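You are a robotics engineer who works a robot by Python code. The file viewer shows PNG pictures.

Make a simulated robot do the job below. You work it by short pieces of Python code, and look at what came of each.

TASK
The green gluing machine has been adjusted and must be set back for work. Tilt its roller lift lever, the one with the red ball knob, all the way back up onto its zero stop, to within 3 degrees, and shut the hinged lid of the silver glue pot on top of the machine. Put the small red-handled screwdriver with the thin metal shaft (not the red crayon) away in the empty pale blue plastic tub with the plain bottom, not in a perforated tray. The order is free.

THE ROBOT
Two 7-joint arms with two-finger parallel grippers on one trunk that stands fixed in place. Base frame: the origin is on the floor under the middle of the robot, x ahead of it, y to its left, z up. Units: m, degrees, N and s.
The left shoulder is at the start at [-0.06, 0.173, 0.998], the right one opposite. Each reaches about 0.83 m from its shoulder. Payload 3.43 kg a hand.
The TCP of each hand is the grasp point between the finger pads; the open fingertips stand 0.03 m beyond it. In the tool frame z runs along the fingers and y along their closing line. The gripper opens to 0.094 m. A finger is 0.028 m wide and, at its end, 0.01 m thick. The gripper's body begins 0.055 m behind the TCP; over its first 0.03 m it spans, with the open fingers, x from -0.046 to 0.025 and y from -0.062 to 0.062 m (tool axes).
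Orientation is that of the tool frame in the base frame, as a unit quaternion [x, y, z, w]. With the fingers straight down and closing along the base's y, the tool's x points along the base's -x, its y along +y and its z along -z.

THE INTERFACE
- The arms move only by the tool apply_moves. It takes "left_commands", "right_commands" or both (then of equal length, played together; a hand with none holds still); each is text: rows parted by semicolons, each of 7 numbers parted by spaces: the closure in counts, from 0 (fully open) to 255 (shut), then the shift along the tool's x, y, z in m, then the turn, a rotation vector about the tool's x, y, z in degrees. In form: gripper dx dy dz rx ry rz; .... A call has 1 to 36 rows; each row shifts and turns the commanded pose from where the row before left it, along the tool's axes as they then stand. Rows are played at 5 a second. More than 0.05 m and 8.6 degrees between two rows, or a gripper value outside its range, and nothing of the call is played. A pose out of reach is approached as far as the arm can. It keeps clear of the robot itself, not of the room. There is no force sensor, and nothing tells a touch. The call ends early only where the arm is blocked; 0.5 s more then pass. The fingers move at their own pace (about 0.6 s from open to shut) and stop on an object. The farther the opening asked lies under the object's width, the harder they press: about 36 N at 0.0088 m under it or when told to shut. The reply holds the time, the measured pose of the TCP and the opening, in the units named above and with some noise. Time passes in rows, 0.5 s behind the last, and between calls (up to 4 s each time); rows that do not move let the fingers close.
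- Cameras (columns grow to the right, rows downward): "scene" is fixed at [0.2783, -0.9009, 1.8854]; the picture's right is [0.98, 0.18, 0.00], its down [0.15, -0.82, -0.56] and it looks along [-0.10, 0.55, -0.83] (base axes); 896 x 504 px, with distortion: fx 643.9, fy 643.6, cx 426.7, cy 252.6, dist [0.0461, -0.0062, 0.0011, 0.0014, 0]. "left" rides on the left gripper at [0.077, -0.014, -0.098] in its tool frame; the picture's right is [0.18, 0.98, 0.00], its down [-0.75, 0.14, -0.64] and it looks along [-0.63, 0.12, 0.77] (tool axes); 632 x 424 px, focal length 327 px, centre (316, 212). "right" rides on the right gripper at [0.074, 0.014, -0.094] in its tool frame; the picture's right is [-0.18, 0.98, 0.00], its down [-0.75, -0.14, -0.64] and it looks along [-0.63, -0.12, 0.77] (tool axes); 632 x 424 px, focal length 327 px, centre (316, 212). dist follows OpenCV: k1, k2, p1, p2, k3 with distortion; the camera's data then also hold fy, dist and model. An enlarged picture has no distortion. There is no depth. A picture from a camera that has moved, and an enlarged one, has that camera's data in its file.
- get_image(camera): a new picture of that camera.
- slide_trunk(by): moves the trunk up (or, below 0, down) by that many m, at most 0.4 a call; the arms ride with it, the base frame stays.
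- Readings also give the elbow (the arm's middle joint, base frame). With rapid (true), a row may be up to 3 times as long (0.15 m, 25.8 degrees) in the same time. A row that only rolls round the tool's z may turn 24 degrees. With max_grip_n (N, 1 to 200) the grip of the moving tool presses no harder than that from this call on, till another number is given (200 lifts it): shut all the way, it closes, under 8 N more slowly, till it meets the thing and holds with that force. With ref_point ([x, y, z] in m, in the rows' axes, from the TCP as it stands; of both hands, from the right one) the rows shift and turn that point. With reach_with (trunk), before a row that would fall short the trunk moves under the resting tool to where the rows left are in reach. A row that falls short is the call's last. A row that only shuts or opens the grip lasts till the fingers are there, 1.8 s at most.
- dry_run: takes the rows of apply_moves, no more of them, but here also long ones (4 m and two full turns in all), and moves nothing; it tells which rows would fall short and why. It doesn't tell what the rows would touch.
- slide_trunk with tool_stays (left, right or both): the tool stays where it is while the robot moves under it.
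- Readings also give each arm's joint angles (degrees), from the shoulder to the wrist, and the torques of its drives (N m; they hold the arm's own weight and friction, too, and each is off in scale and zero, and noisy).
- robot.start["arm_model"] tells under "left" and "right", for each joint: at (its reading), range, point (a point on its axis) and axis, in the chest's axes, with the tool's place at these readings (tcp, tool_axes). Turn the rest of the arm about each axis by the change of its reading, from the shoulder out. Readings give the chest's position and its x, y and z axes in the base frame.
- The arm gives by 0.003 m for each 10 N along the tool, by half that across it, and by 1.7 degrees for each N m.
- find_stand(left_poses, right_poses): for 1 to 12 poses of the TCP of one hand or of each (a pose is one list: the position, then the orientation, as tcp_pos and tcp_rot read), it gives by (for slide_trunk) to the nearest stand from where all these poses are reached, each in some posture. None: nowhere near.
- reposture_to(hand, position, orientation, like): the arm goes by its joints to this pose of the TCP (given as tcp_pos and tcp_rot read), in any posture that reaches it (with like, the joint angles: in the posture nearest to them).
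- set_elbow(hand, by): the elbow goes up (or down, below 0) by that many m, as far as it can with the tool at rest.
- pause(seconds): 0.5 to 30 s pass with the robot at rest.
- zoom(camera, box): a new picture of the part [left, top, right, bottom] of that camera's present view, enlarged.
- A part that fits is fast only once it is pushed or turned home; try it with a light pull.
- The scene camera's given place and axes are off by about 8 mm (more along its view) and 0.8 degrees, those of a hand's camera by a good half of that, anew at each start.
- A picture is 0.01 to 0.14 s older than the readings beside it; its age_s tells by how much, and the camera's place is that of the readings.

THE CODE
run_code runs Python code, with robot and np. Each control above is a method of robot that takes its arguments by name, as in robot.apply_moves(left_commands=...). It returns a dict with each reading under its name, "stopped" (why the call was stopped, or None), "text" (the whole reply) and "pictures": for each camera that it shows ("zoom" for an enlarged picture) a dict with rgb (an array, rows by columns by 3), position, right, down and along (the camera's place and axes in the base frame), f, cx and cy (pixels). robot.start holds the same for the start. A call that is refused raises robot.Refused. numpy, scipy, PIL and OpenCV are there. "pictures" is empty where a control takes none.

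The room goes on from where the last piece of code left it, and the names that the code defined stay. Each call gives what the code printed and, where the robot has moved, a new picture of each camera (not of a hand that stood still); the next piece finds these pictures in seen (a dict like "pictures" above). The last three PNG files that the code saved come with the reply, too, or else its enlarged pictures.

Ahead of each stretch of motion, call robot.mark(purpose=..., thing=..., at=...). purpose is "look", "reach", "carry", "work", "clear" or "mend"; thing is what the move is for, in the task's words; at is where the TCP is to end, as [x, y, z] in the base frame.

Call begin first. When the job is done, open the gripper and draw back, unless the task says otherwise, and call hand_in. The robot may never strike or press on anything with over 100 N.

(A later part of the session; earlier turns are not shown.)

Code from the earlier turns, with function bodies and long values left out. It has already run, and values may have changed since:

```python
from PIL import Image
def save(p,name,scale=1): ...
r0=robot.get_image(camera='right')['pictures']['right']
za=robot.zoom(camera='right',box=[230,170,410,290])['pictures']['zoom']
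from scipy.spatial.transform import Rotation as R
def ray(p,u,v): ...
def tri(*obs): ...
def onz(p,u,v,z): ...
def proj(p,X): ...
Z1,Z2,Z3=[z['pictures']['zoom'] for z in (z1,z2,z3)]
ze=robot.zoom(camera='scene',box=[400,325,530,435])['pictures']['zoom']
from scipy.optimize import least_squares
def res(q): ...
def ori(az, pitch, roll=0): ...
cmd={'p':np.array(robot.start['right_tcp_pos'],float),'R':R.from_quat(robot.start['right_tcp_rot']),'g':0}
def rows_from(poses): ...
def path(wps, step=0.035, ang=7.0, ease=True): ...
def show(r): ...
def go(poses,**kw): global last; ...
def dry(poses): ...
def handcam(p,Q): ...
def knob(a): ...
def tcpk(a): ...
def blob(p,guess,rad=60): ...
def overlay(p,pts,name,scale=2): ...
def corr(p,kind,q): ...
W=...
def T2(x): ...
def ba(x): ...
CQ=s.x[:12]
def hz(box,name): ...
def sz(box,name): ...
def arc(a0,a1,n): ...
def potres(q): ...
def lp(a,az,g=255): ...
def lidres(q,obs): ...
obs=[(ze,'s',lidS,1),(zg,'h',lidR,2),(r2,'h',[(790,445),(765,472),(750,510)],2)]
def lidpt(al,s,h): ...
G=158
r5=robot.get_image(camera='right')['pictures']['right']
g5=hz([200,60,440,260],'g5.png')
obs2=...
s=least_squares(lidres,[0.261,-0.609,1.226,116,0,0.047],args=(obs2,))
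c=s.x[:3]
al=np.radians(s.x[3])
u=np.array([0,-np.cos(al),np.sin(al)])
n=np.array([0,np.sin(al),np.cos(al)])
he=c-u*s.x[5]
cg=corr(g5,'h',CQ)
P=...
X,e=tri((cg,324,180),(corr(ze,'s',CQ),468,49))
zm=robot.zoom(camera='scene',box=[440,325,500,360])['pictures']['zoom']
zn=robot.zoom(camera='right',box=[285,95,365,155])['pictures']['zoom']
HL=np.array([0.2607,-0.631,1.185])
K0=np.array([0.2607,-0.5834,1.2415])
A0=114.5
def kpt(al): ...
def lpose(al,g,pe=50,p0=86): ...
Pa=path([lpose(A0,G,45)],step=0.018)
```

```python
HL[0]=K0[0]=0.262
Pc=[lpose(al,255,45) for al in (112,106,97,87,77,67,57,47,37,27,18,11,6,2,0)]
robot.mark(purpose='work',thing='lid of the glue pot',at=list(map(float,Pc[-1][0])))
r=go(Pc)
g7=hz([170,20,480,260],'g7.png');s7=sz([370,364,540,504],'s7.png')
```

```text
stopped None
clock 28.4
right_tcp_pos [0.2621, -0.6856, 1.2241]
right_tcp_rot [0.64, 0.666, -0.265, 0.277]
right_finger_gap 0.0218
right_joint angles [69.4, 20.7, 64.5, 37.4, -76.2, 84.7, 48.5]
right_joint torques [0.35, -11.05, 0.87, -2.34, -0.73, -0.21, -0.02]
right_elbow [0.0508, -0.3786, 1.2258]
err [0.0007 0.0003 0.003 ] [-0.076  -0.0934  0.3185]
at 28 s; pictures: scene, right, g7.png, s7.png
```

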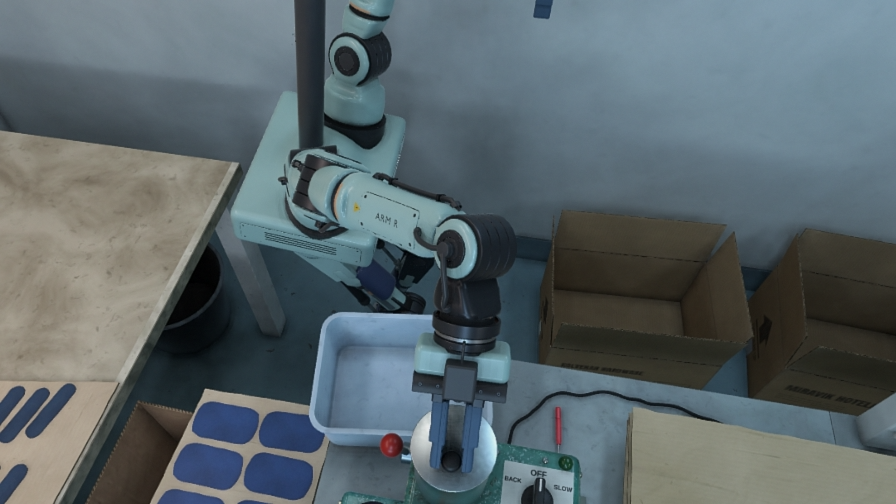

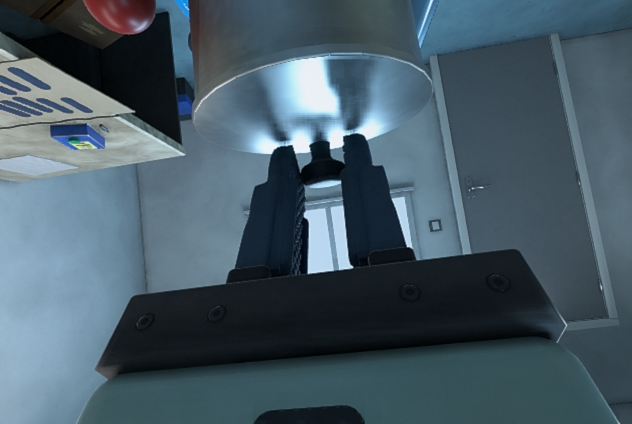

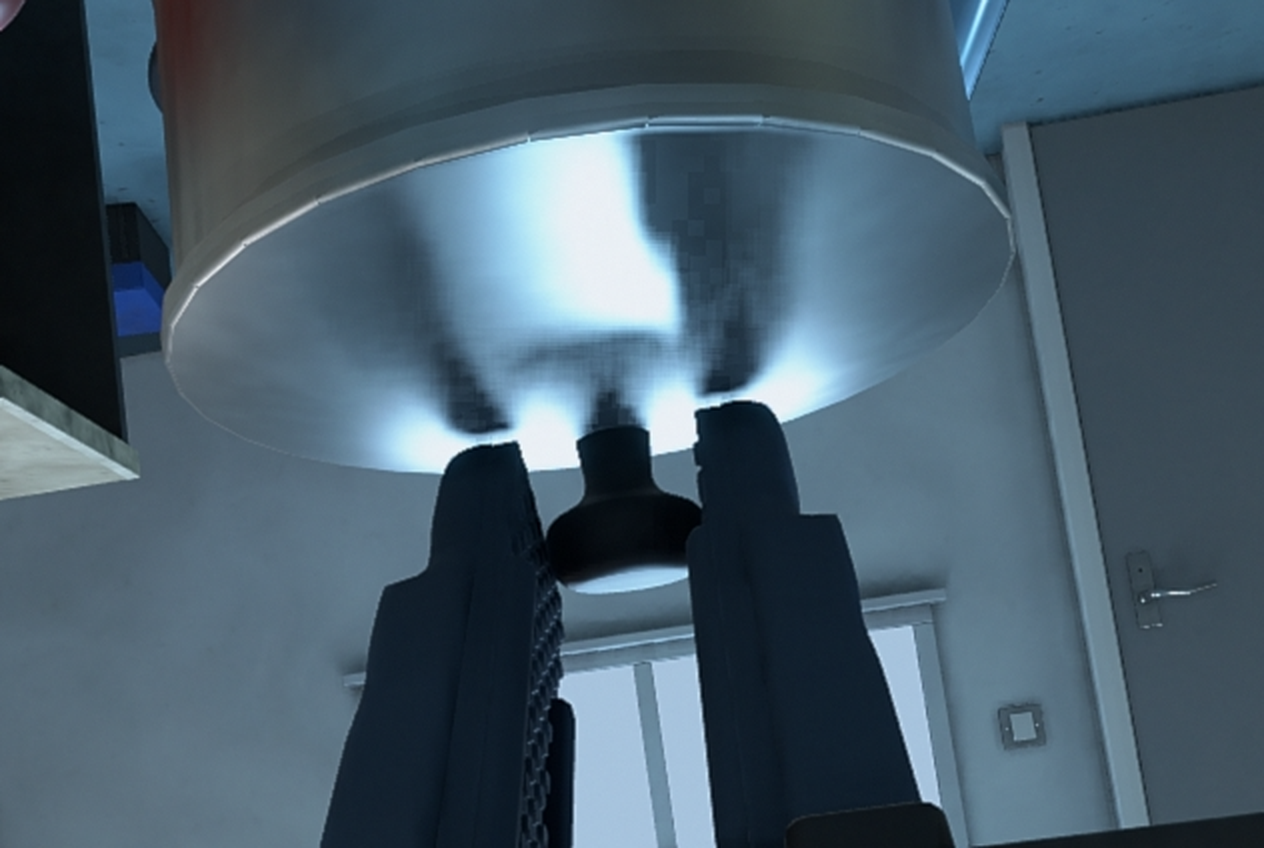

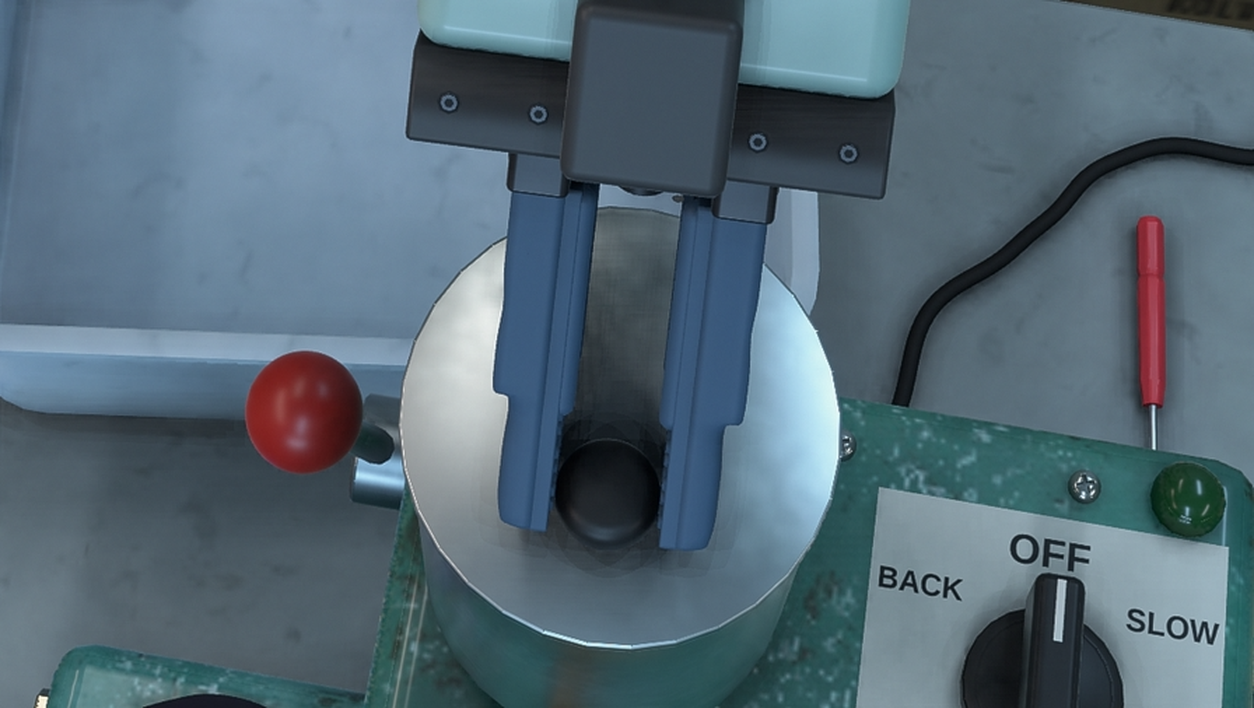

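```python
pp=cmd['p'].copy();Q=cmd['R'];zz=Q.apply([0,0,1]);G=150
Pa=[(pp+[0,0,0.003],Q,G),(pp+[0,0,0.004],Q,G)]
sv=dict(cmd);cmd['p'],cmd['g']=Pa[-1][0],G
QS=ori(-86,0);ps=np.array([0.429,-0.47,0.865])
Pb=path([(pp-0.045*zz+[0,0,0.004],Q,G),([0.32,-0.54,1.22],ori(-87,33),G),([0.41,-0.47,1.02],ori(-86,10),G),(ps,QS,G)],step=0.04)
cmd.update(sv)
print(np.array([x[0] for x in Pb]))
d=robot.dry_run(right_commands=rows_from(Pa+Pb+[(ps-[0,0,0.045],QS,G),(ps-[0,0,0.09],QS,G)]))['text'];print(d)
if 'every row' in d:
    robot.mark(purpose='reach',thing='red-handled screwdriver',at=[0.429,-0.47,0.79])
    r=go(Pa+Pb)
    r8=robot.get_image(camera='right')['pictures']['right'];save(r8,'r8.png',2)
    g8=hz([200,0,440,200],'g8.png');s8=sz([370,364,540,504],'s8.png')
```

```text
[[ 0.2607 -0.6771  1.2379]
 [ 0.2603 -0.6572  1.2565]
 [ 0.2669 -0.6252  1.2538]
 [ 0.285  -0.5889  1.2441]
 [ 0.3068 -0.5564  1.2306]
 [ 0.3246 -0.535   1.2153]
 [ 0.3412 -0.5181  1.1929]
 [ 0.3584 -0.5026  1.1631]
 [ 0.375  -0.4892  1.1282]
 [ 0.3899 -0.4787  1.0906]
 [ 0.4022 -0.4721  1.0526]
 [ 0.4107 -0.47    1.0166]
 [ 0.4171 -0.47    0.9812]
 [ 0.4228 -0.47    0.9447]
 [ 0.4269 -0.47    0.9072]
 [ 0.4287 -0.47    0.8785]
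 [ 0.429  -0.47    0.865 ]]
every row is in reach
stopped None
clock 32.7
right_tcp_pos [0.4282, -0.4715, 0.8633]
right_tcp_rot [0.683, 0.731, -0.001, 0.002]
right_finger_gap 0.0385
right_joint angles [53.8, 50.6, 65.2, 58.5, -64.3, 83.3, 82.3]
right_joint torques [-3.95, -17.28, 4.48, -1.68, 0.0, -0.06, -0.02]
right_elbow [0.1335, -0.4197, 1.0863]
err [-0.0008 -0.0015 -0.0017] [-0.24   -0.0894 -0.1115]
at 33 s; pictures: scene, right, r8.png, g8.png, s8.png
```

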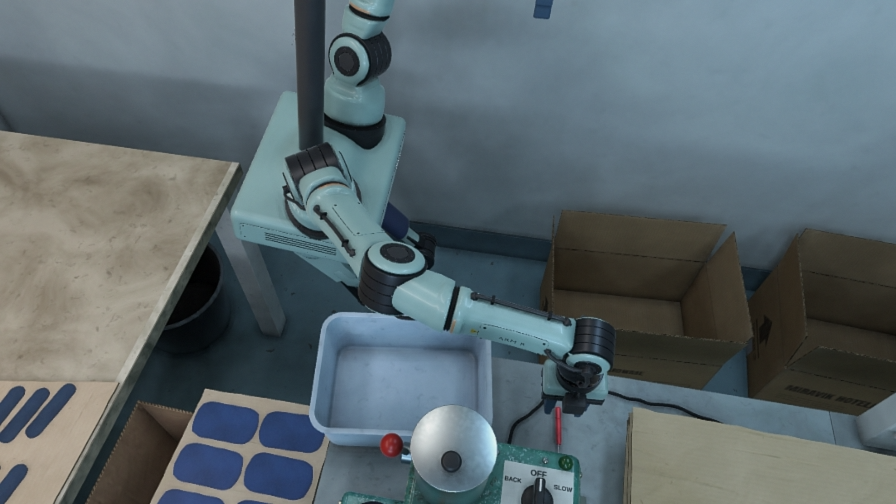

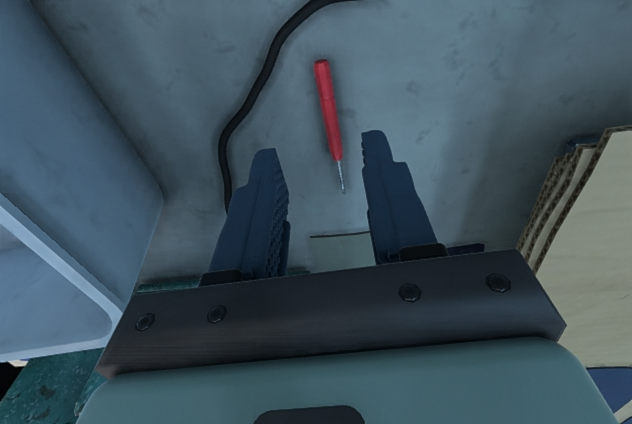

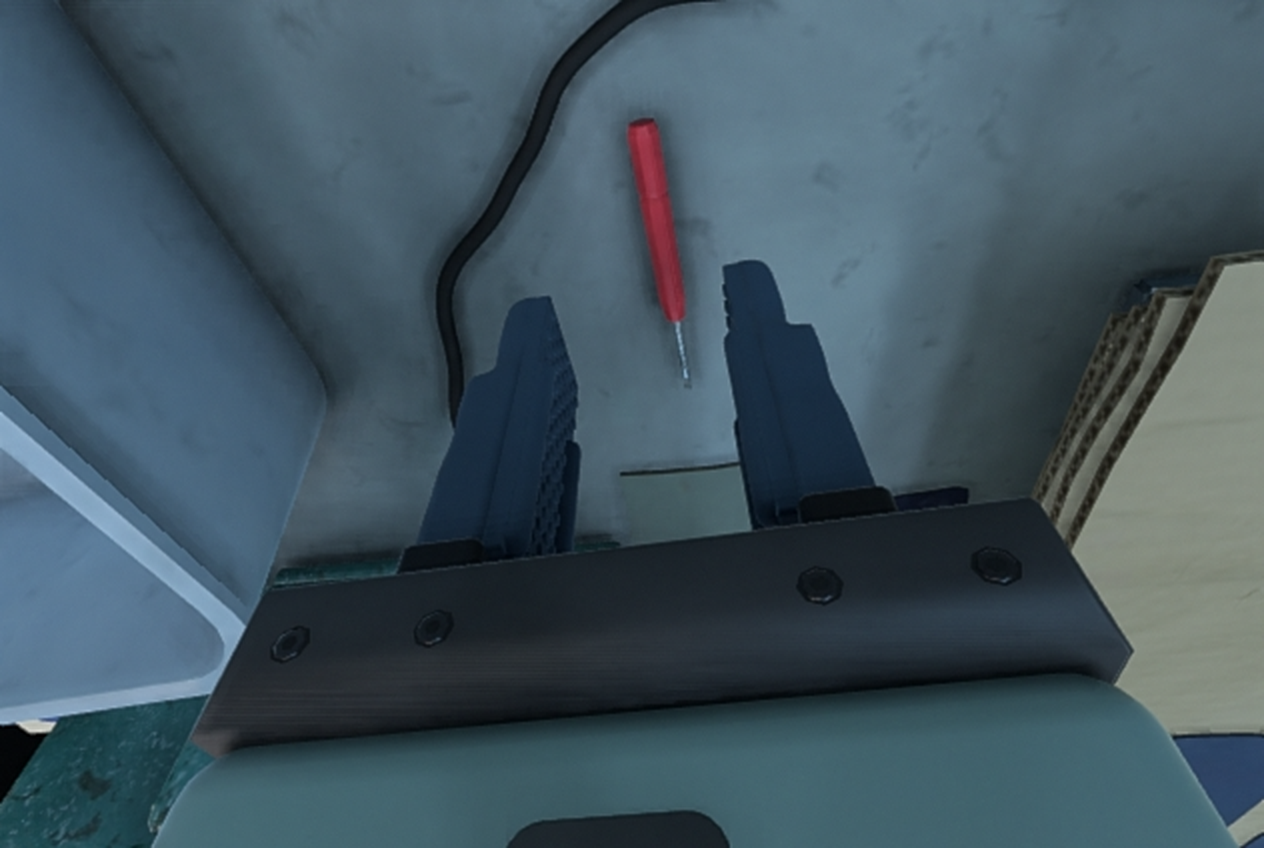

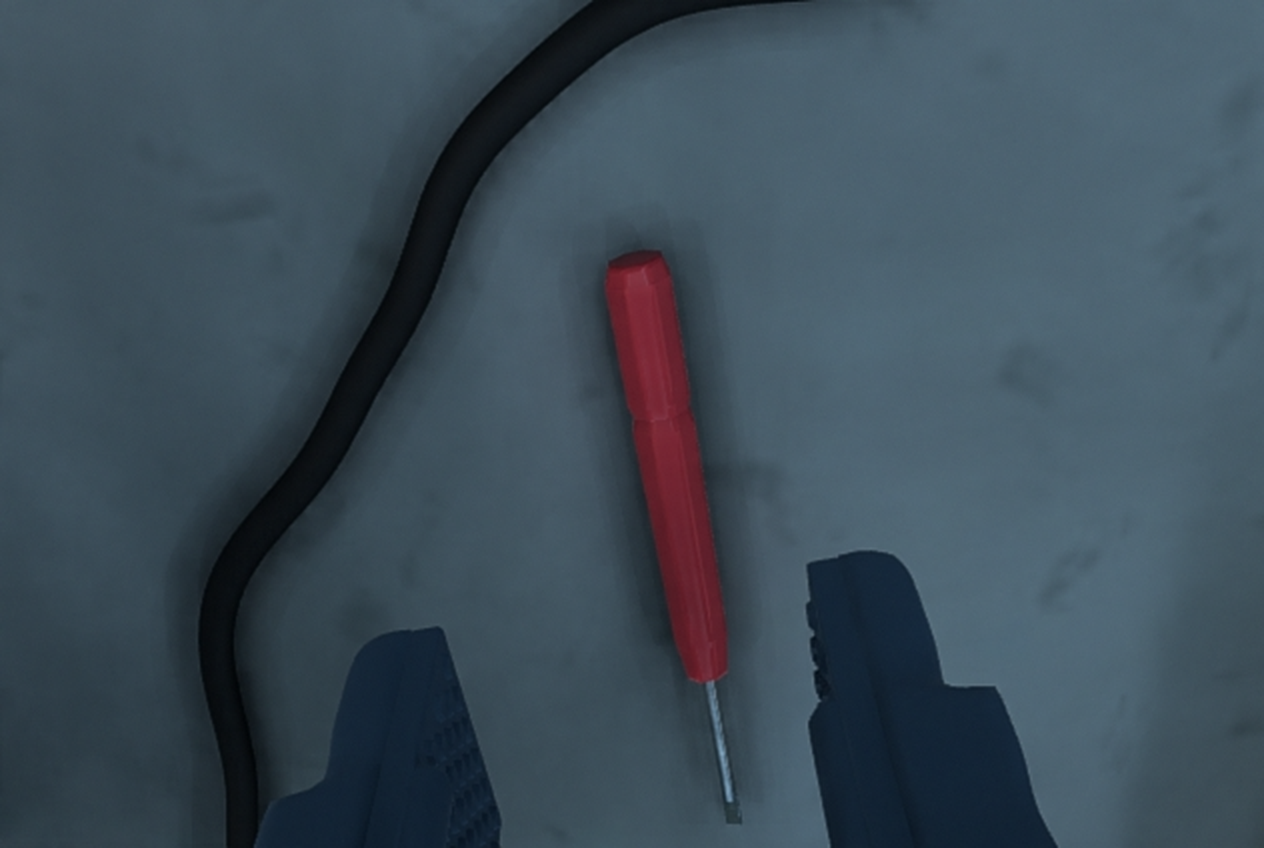

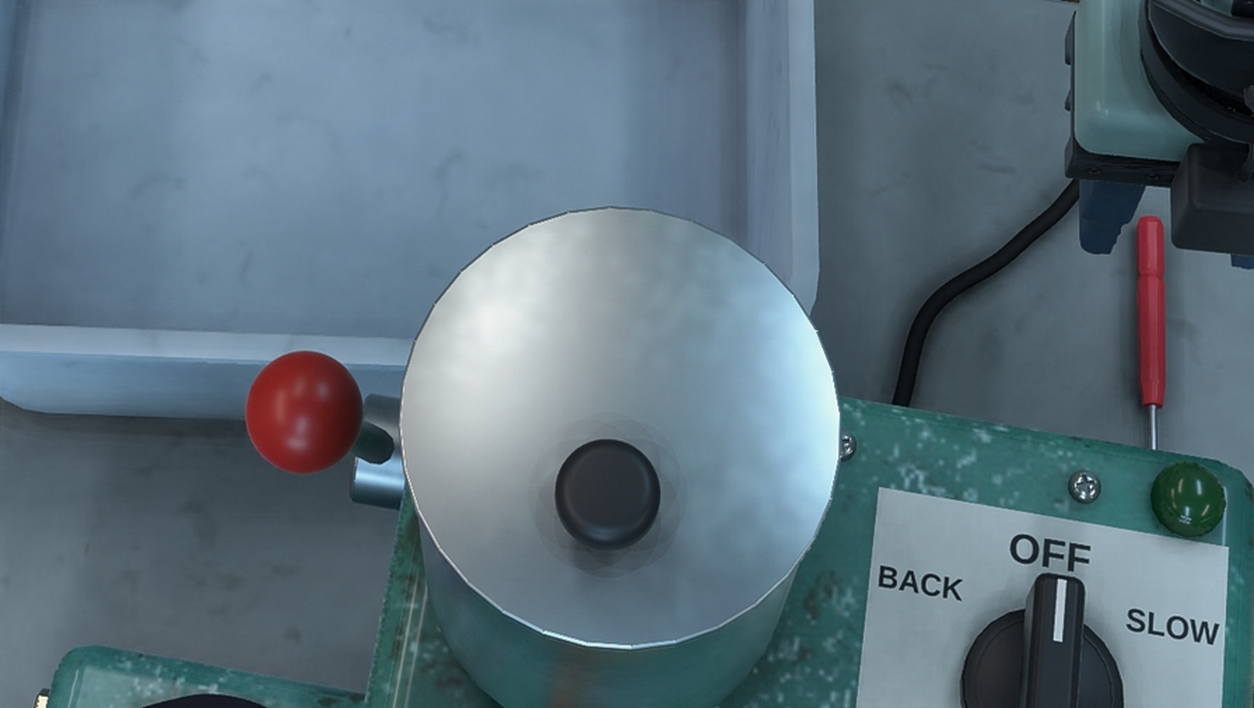

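```python
C=lambda p,k:corr(p,k,CQ)
print(tri((C(Z3,'s'),401,113),(C(za,'h'),411,179),(C(g8,'h'),636/2,259/2)))
print(tri((C(Z3,'s'),403,262),(C(za,'h'),310,198),(C(g8,'h'),709/2,677/2)))
print(tri((C(za,'h'),263,207),(C(g8,'h'),734/2,823/2)))
W['sd_end']=[(Z3,'s',401,113),(za,'h',411,179),(g8,'h',636/2,259/2)]
W['sd_j']=[(Z3,'s',403,262),(za,'h',310,198),(g8,'h',709/2,677/2)]
W['sd_g']=[(Z3,'s',401.5,158),(za,'h',379,185),(g8,'h',663/2,412/2)]
W['paper']=[(za,'h',177,177),(r8,'h',621/2,473/2)]
W['stack']=[(Z3,'s',703,110),(r8,'h',1224/2,265/2)]
names=list(W)
X0=np.concatenate([tri(*[(p,u,v) for p,k,u,v in W[n]])[0] for n in names])
def ba2(x):
    o=ba(x);o[2]*=0.7;o[8]*=0.45;return o
s=least_squares(ba2,np.r_[CQ,0.0127,0.0234,-0.0625,0.038,0.021,0.0137,X0],x_scale='jac')
CQ2=s.x[:12];print(CQ2,s.x[12:18]);print(np.round(s.fun,1))
WP=dict(zip(names,s.x[18:].reshape(-1,3)));print(WP)
```

```text
(array([ 0.4292, -0.4415,  0.7661]), [0.0023, 0.0005, 0.0026])
(array([ 0.4338, -0.5074,  0.7666]), [0.0021, 0.0013, 0.0031])
(array([ 0.4378, -0.5393,  0.7651]), [0.0019, 0.0019])
[-0.0083 -0.0002 -0.0079  0.3669  0.1521  0.2491 -0.0037 -0.0013 -0.0148
 -0.4925 -0.1208  0.1557] [ 0.0132  0.0241 -0.0638  0.039   0.0214  0.0138]
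[-1.4 -0.  -0.6  0.6  0.3  0.4 -1.  -0.4 -1.9 -1.4 -0.3  0.4 -0.2 -0.1
  0.5  0.5 -0.4 -0.4 -0.4 -0.2  0.6  0.9 -0.4 -0.8 -0.4  0.1  0.4 -0.
 -0.5 -0.1  0.3  0.6  0.1 -0.6 -0.1  0.   0.1  0.   0.1 -0.  -0.1 -0.
  0.2 -0.1  0.1 -0.2 -0.1  0.2  0.2 -0.2 -0.6  0.3 -0.3 -0.5  0.2  0.
 -0.2  0.1 -0.3 -0.2  0.1 -0.2  0.1  0.2  0.1 -0.1 -0.1  0.  -0.1  0.6
 -0.5  0.1  0.4  0.5 -0.2 -0.7  0.1  0.1  0.   0.2 -0.1 -0.1  0.   0.2
  0.1 -0.1  0.   0.1 -0.   0.   0.   0.   0.2  0.  -0.1]
{'knob': array([ 0.1871, -0.5783,  1.0973]), 'root': array([ 0.1987, -0.64  ,  1.039 ]), 'hubface': array([ 0.1938, -0.6493,  1.0298]), 'screw': array([ 0.3137, -0.6449,  1.087 ]), 'screw2': array([ 0.3734, -0.6452,  1.0872]), 'label': array([ 0.3249, -0.6538,  1.0851]), 'sd_end': array([ 0.4315, -0.4419,  0.7667]), 'sd_j': array([ 0.4361, -0.5085,  0.7669]), 'sd_g': array([ 0.4329, -0.4629,  0.7672]), 'paper': array([ 0.4061, -0.5882,  0.7623]), 'stack': array([ 0.5403, -0.4559,  0.8544])}
at 33 s; pictures: none, as the robot has not moved
```

```python
CQ=CQ2
pg=np.array([0.4343,-0.4745,0.7945])
robot.mark(purpose='reach',thing='red-handled screwdriver',at=list(map(float,pg)))
P=path([(pg+[0,0,0.03],QS,165),(pg,QS,175)],step=0.02)
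r=go(P+[(pg,QS,255)],max_grip_n=15)
g9=hz([220,60,440,240],'g9.png')
# the tub
print(tri((C(Z1,'s'),475,73),(C(r0,'h'),793/2,378/2)),tri((C(Z1,'s'),67,325),(C(r0,'h'),403/2,103/2)))
for u,v in ((103,62),(475,73),(67,325),(482,330)): print(onz(C(Z1,'s'),u,v,0.862))
for u,v in ((128,143),(110,330)): print(onz(C(Z1,'s'),u,v,0.766))
for u,v in ((470,90),(580,350),(755,308),(690,15)): print(onz(C(r0,'h'),u/2,v/2,0.766))
```

```text
stopped None
clock 35.7
right_tcp_pos [0.4328, -0.4762, 0.7937]
right_tcp_rot [0.683, 0.731, -0.001, 0.002]
right_finger_gap 0.0082
right_joint angles [53.4, 57.5, 62.8, 57.2, -68.3, 78.1, 82.1]
right_joint torques [-4.24, -17.93, 4.67, -1.39, 0.03, 0.0, 0.01]
right_elbow [0.1419, -0.4235, 1.0438]
err [-0.0015 -0.0017 -0.0008] [-0.24   -0.0894 -0.1115]
(array([ 0.2801, -0.3485,  0.8746]), [0.0007, 0.0007]) (array([ 0.0269, -0.5828,  0.8598]), [0.0004, 0.0004])
[-0.0001 -0.3798  0.862 ]
[ 0.2806 -0.3408  0.862 ]
[ 0.0278 -0.5832  0.862 ]
[ 0.3092 -0.538   0.862 ]
[ 0.0134 -0.3993  0.766 ]
[ 0.0379 -0.5513  0.766 ]
[ 0.0454 -0.5638  0.766 ]
[ 0.2905 -0.5379  0.766 ]
[ 0.275  -0.3643  0.766 ]
[ 0.028  -0.3939  0.766 ]
at 36 s; pictures: scene, right, g9.png
```

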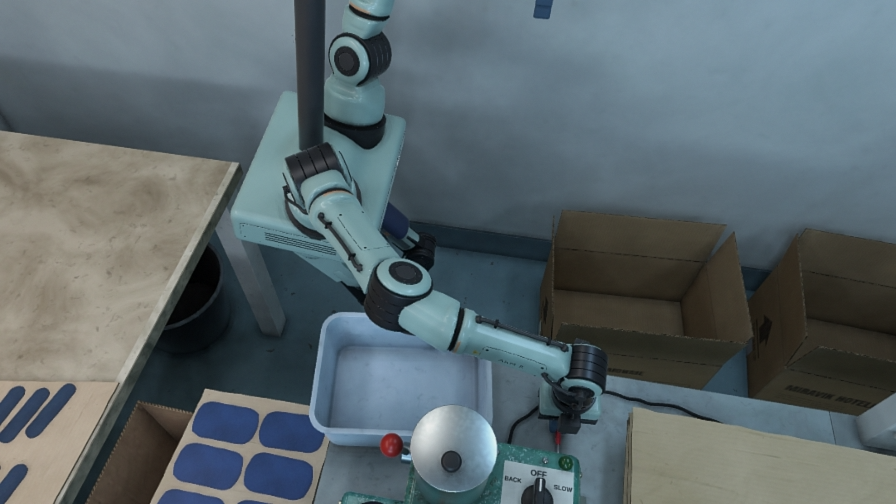

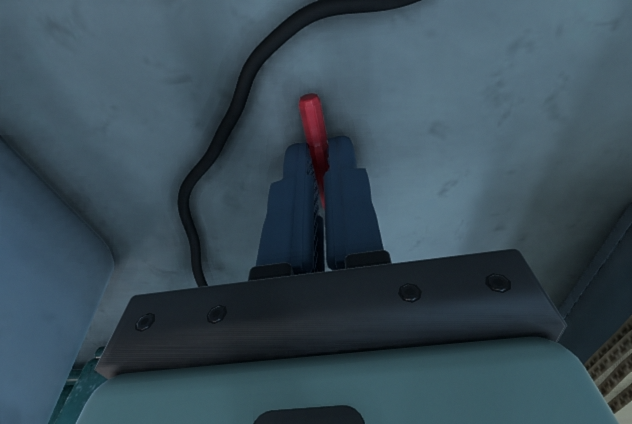

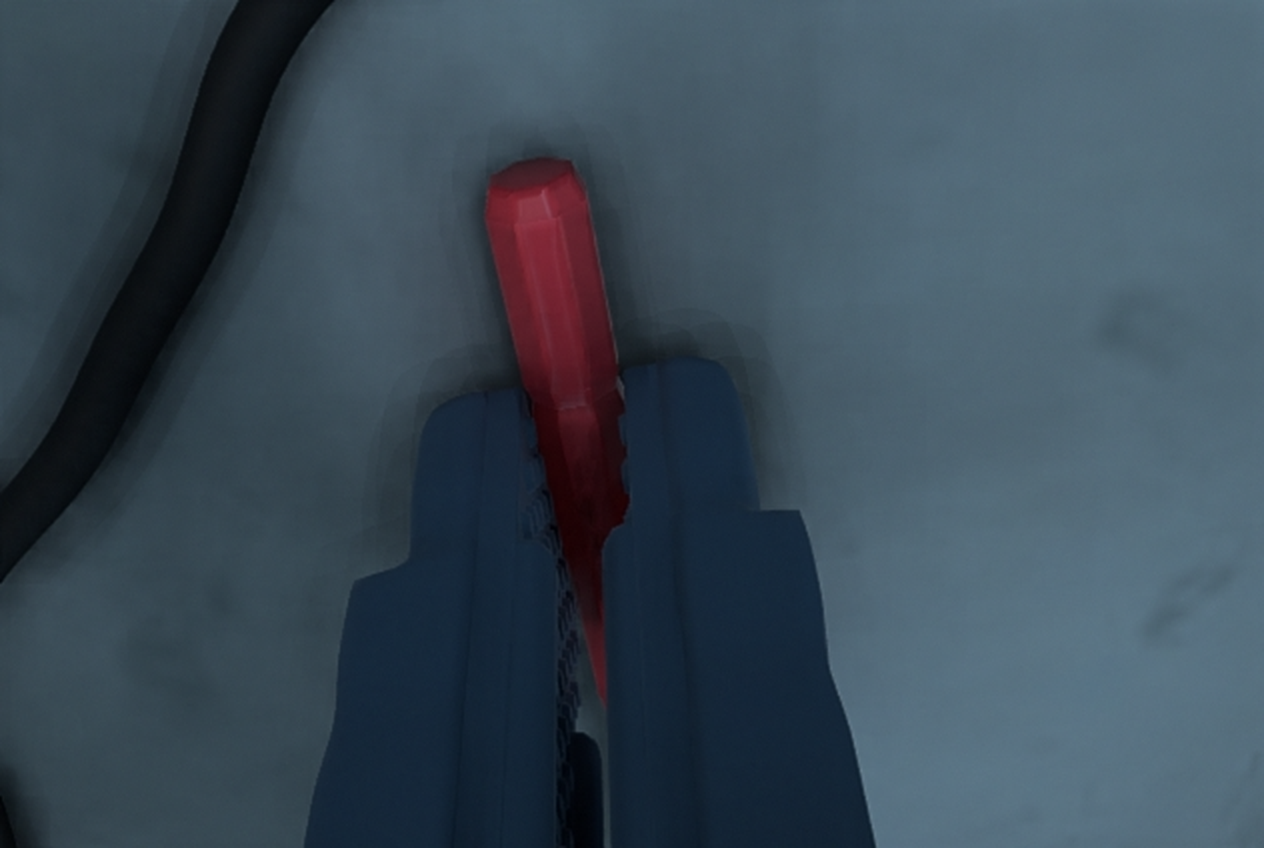

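```python
QT=ori(-45,0);pt=np.array([0.165,-0.462,0.799])
P=path([(pg+[0,0,0.06],QS,255),([0.39,-0.47,0.935],ori(-80,0),255),([0.29,-0.465,0.955],ori(-63,0),255),([0.19,-0.462,0.925],ori(-48,0),255),(pt+[0,0,0.055],QT,255)],step=0.035)
print(np.array([x[0] for x in P]))
d=robot.dry_run(right_commands=rows_from(P+[(pt+[0,0,0.025],QT,255),(pt,QT,255)]))['text'];print(d)
if 'every row' in d:
    robot.mark(purpose='carry',thing='red-handled screwdriver',at=list(map(float,pt)))
    r=go(P)
    r10=robot.get_image(camera='right')['pictures']['right'];save(r10,'r10.png',2)
    s10=sz([290,290,520,470],'s10.png')
```

```text
[[ 0.4343 -0.4745  0.8065]
 [ 0.4343 -0.4745  0.8315]
 [ 0.4336 -0.4744  0.8633]
 [ 0.4218 -0.4731  0.8977]
 [ 0.4014 -0.471   0.9263]
 [ 0.3785 -0.4692  0.9399]
 [ 0.3469 -0.4675  0.9486]
 [ 0.3113 -0.4658  0.9539]
 [ 0.2777 -0.4645  0.9544]
 [ 0.2415 -0.4633  0.9481]
 [ 0.2084 -0.4623  0.9365]
 [ 0.187  -0.462   0.9218]
 [ 0.1731 -0.462   0.8952]
 [ 0.1664 -0.462   0.8678]
 [ 0.165  -0.462   0.854 ]]
every row is in reach
stopped None
clock 39.2
right_tcp_pos [0.1639, -0.4638, 0.8521]
right_tcp_rot [0.383, 0.924, 0.0, -0.001]
right_finger_gap 0.0082
right_joint angles [120.9, 41.8, 99.8, 120.1, -64.4, 65.5, 47.6]
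right_joint torques [1.18, -8.36, 4.71, -1.57, -0.07, -0.08, 0.02]
right_elbow [-0.1179, -0.4423, 1.1673]
err [-0.0011 -0.0018 -0.0019] [ 0.0438  0.1058 -0.0282]
at 39 s; pictures: scene, right, r10.png, s10.png
```

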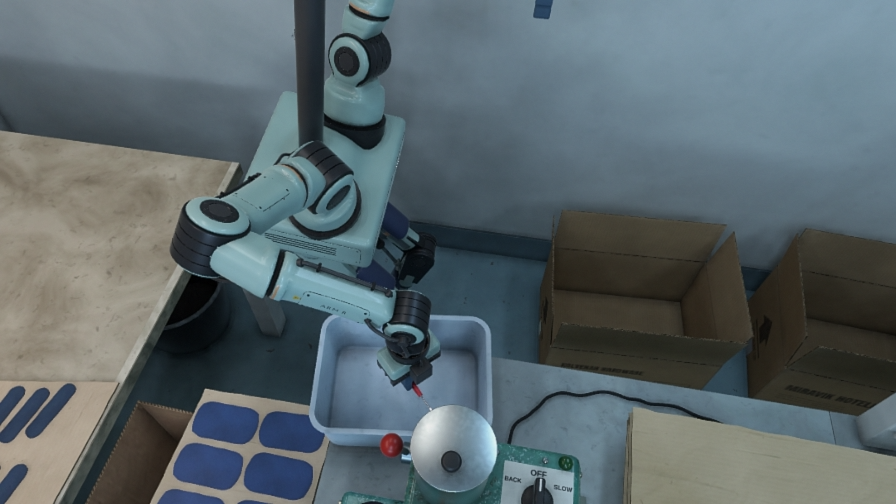

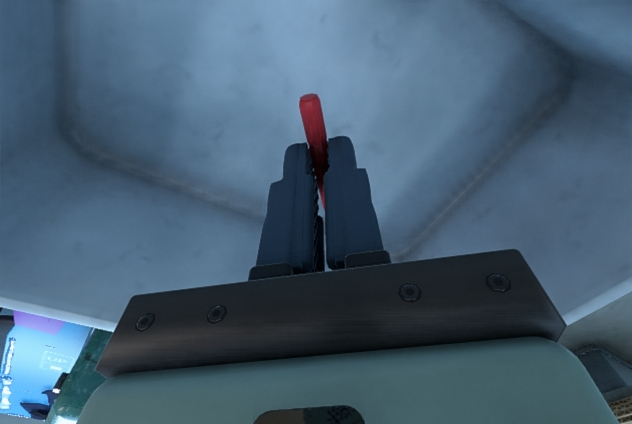

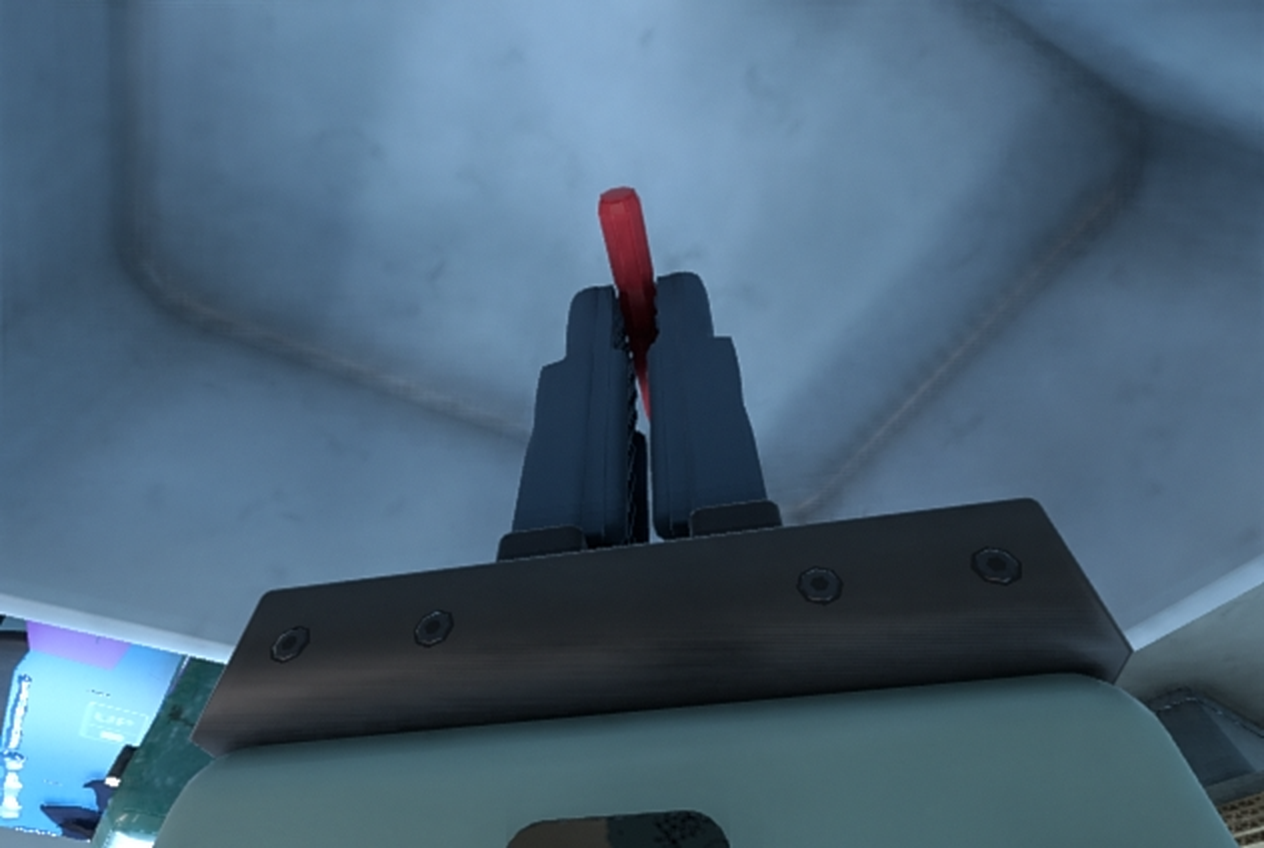

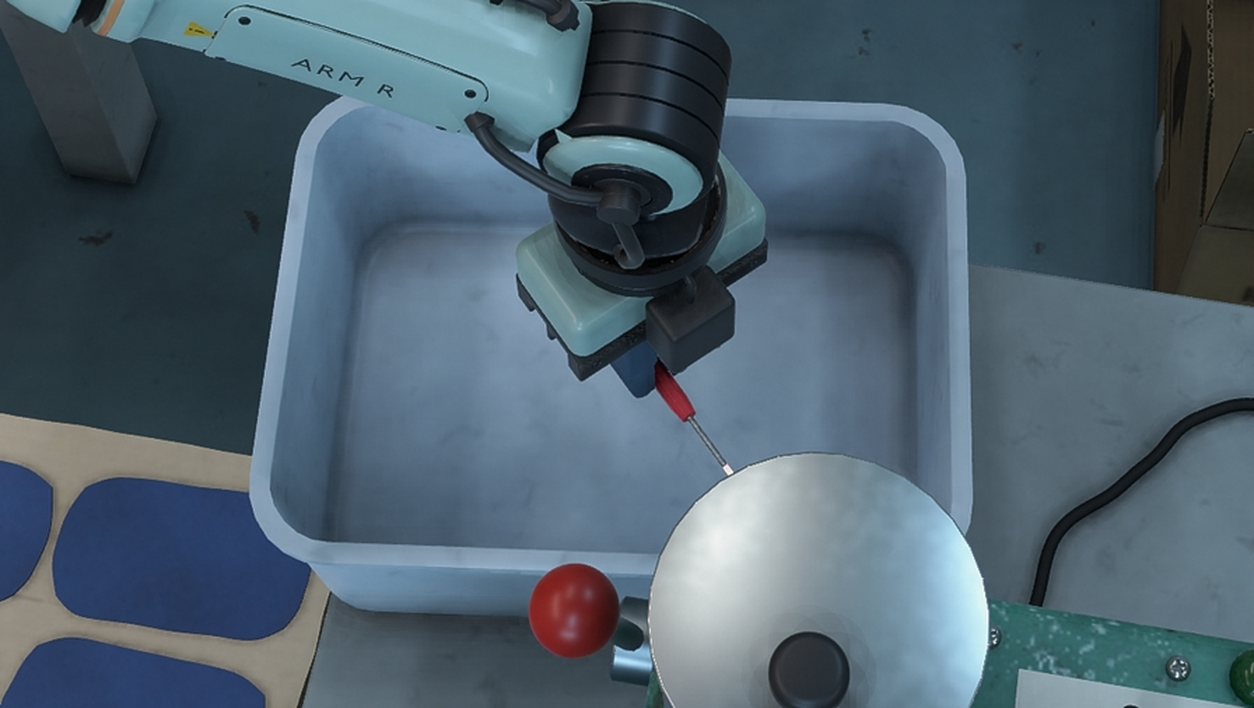

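```python
P=path([(pt,QT,255)],step=0.02)
r=go(P)
g11=hz([220,60,440,240],'g11.png')
if not r['stopped']:
    pe=np.array([0.15,-0.43,1.02])
    robot.mark(purpose='clear',thing='red-handled screwdriver',at=list(map(float,pe)))
    Pa=[(pt,QT,175)]
    cmd['g']=175
    Pb=path([(pt+[0,0,0.04],QT,150),(pt+[-0.003,0.005,0.12],QT,40),(pe,QT,0)],step=0.04)
    r=go(Pa+Pb)
    r12=robot.get_image(camera='right')['pictures']['right'];save(r12,'r12.png',2)
    s12=sz([350,344,500,504],'s12.png')
    k=blob(s12,np.array([341,321]));print(k)
```

```text
stopped None
clock 40.7
right_tcp_pos [0.1647, -0.4631, 0.7992]
right_tcp_rot [0.383, 0.924, -0.001, 0.0]
right_finger_gap 0.0082
right_joint angles [114.3, 44.7, 88.8, 121.1, -72.2, 60.1, 51.6]
right_joint torques [2.18, -9.37, 4.75, -1.05, -0.03, 0.21, 0.05]
right_elbow [-0.0991, -0.4622, 1.1461]
err [-0.0003 -0.0011  0.0002] [-0.1058  0.0438 -0.0282]
stopped None
clock 43.3
right_tcp_pos [0.1499, -0.4305, 1.0204]
right_tcp_rot [0.382, 0.924, 0.0, 0.0]
right_finger_gap 0.0923
right_joint angles [126.3, 46.9, 134.4, 112.7, -53.5, 96.8, 51.2]
right_joint torques [1.47, -7.98, 4.69, -2.19, 0.1, 0.13, -0.01]
right_elbow [-0.1439, -0.4342, 1.1694]
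err [-0.0001 -0.0005  0.0004] [0.     0.     0.0776]
(340.6685485839844, 321.3202209472656, 37.86463928222656)
at 43 s; pictures: scene, right, g11.png, r12.png, s12.png
```

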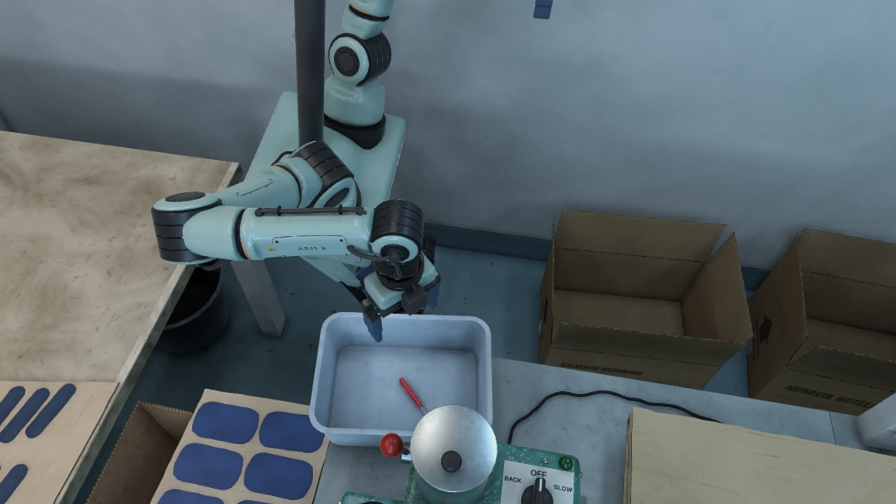

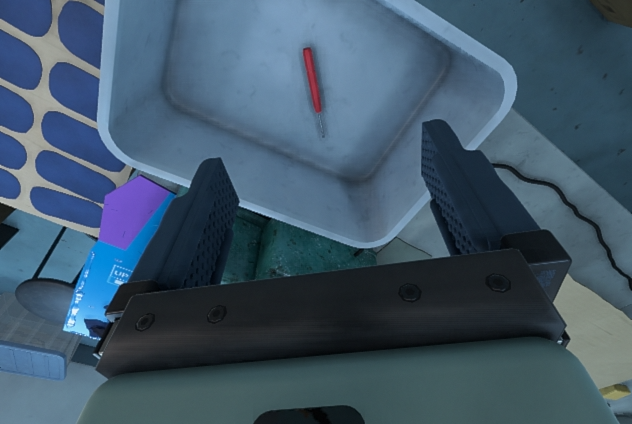

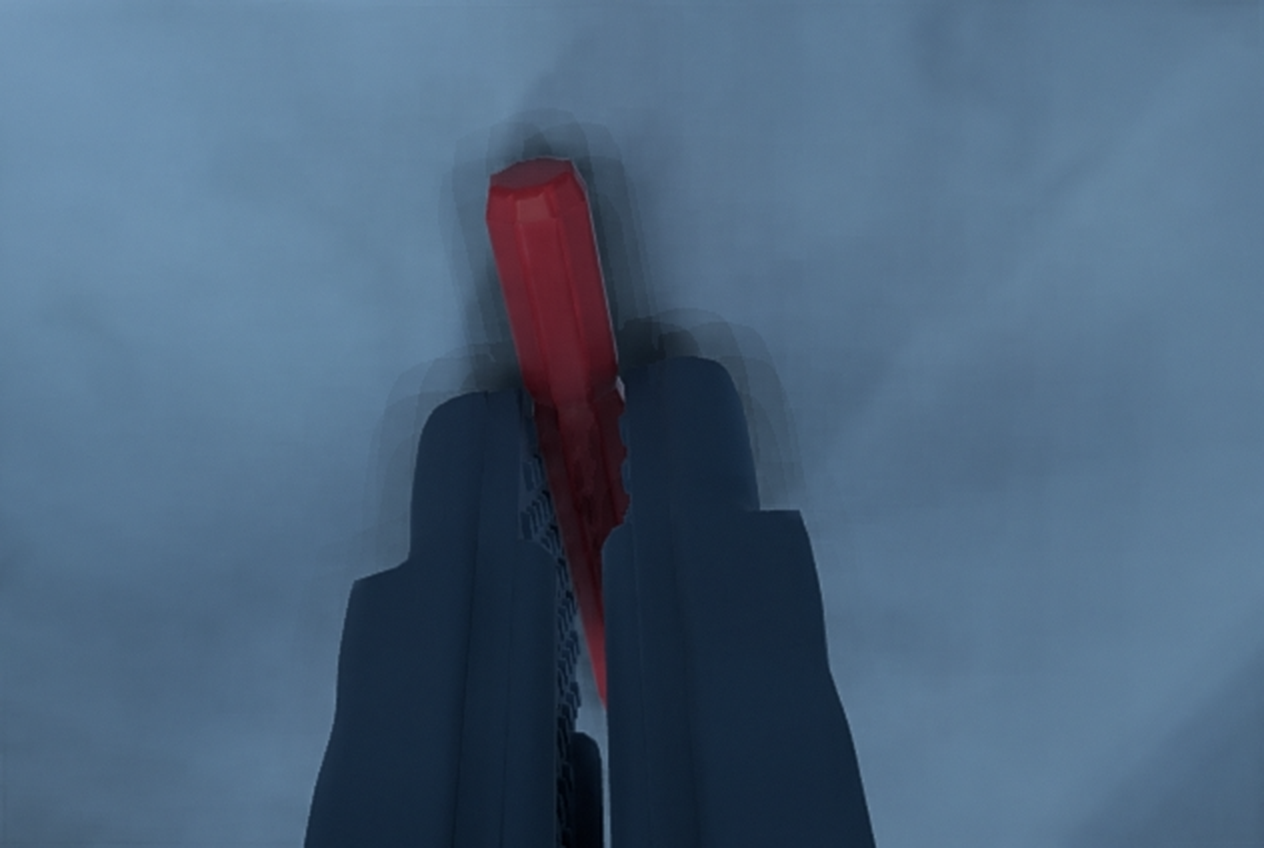

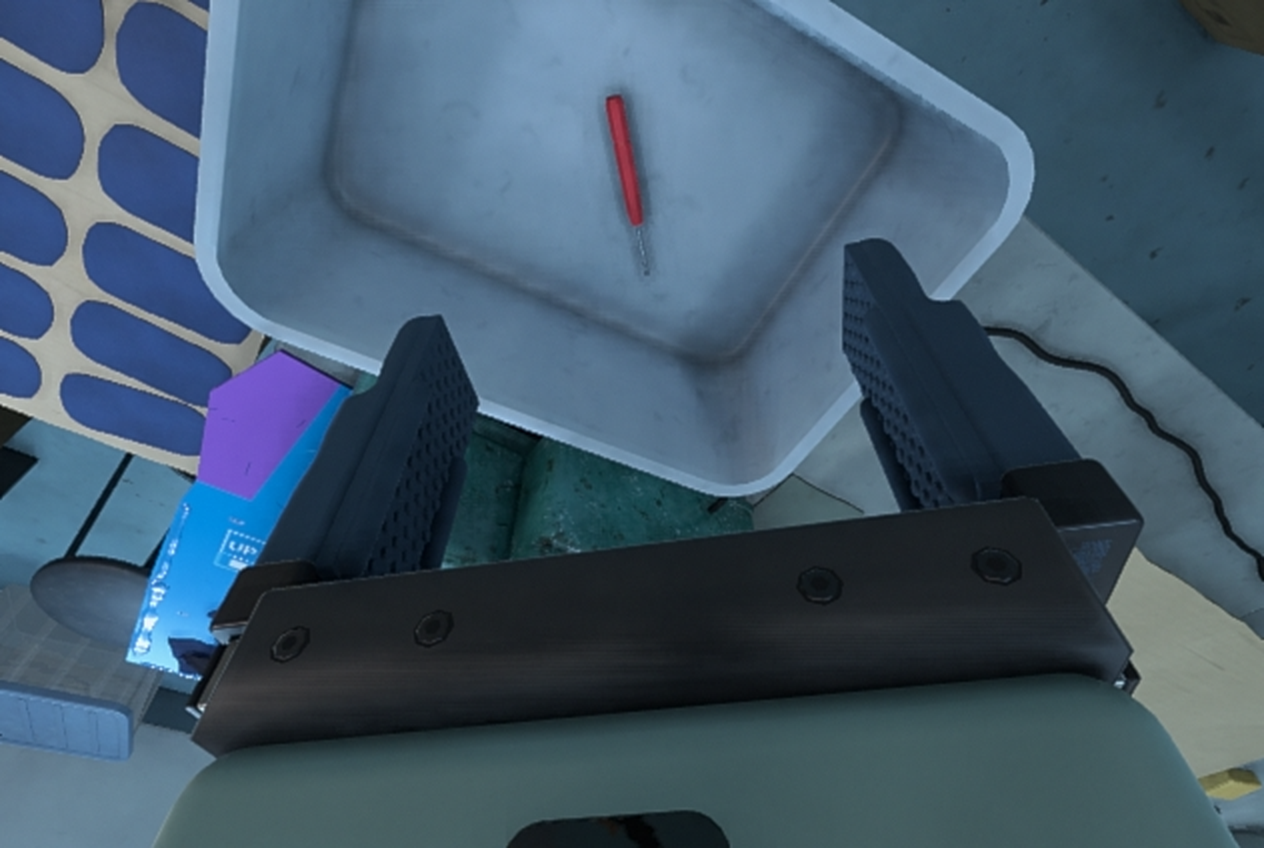

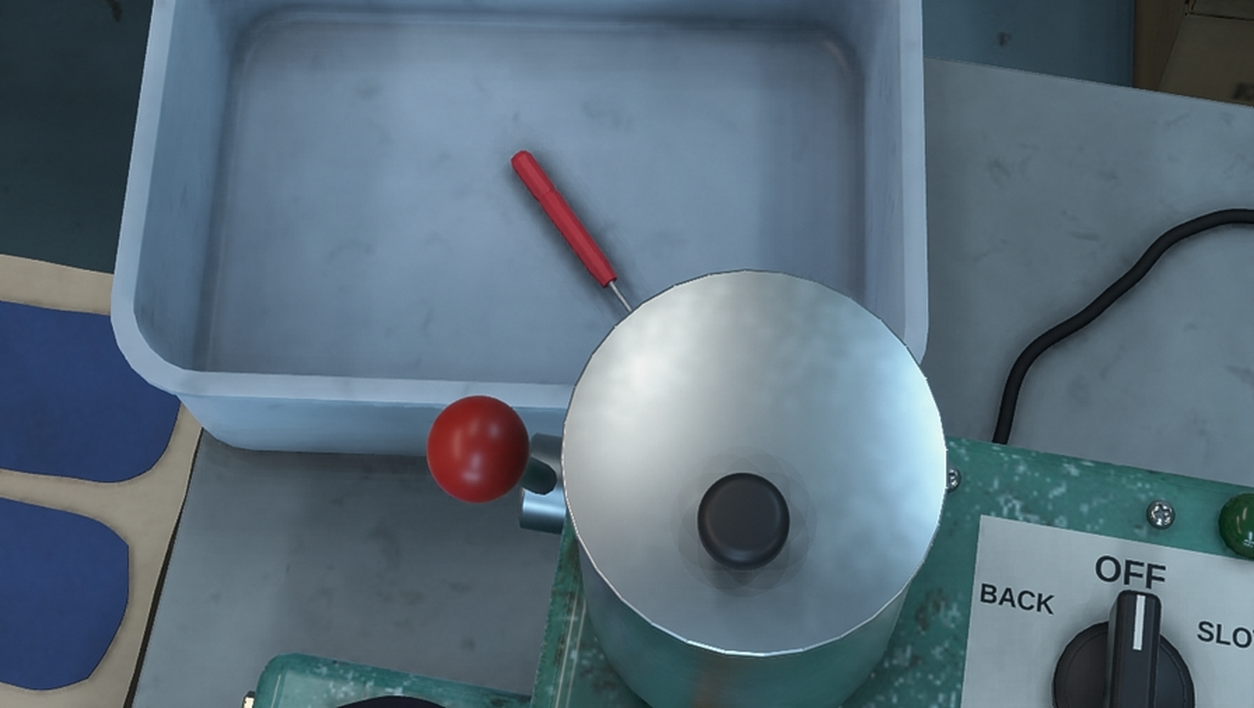

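Request:
hand_in()

```text
Handed in.
```

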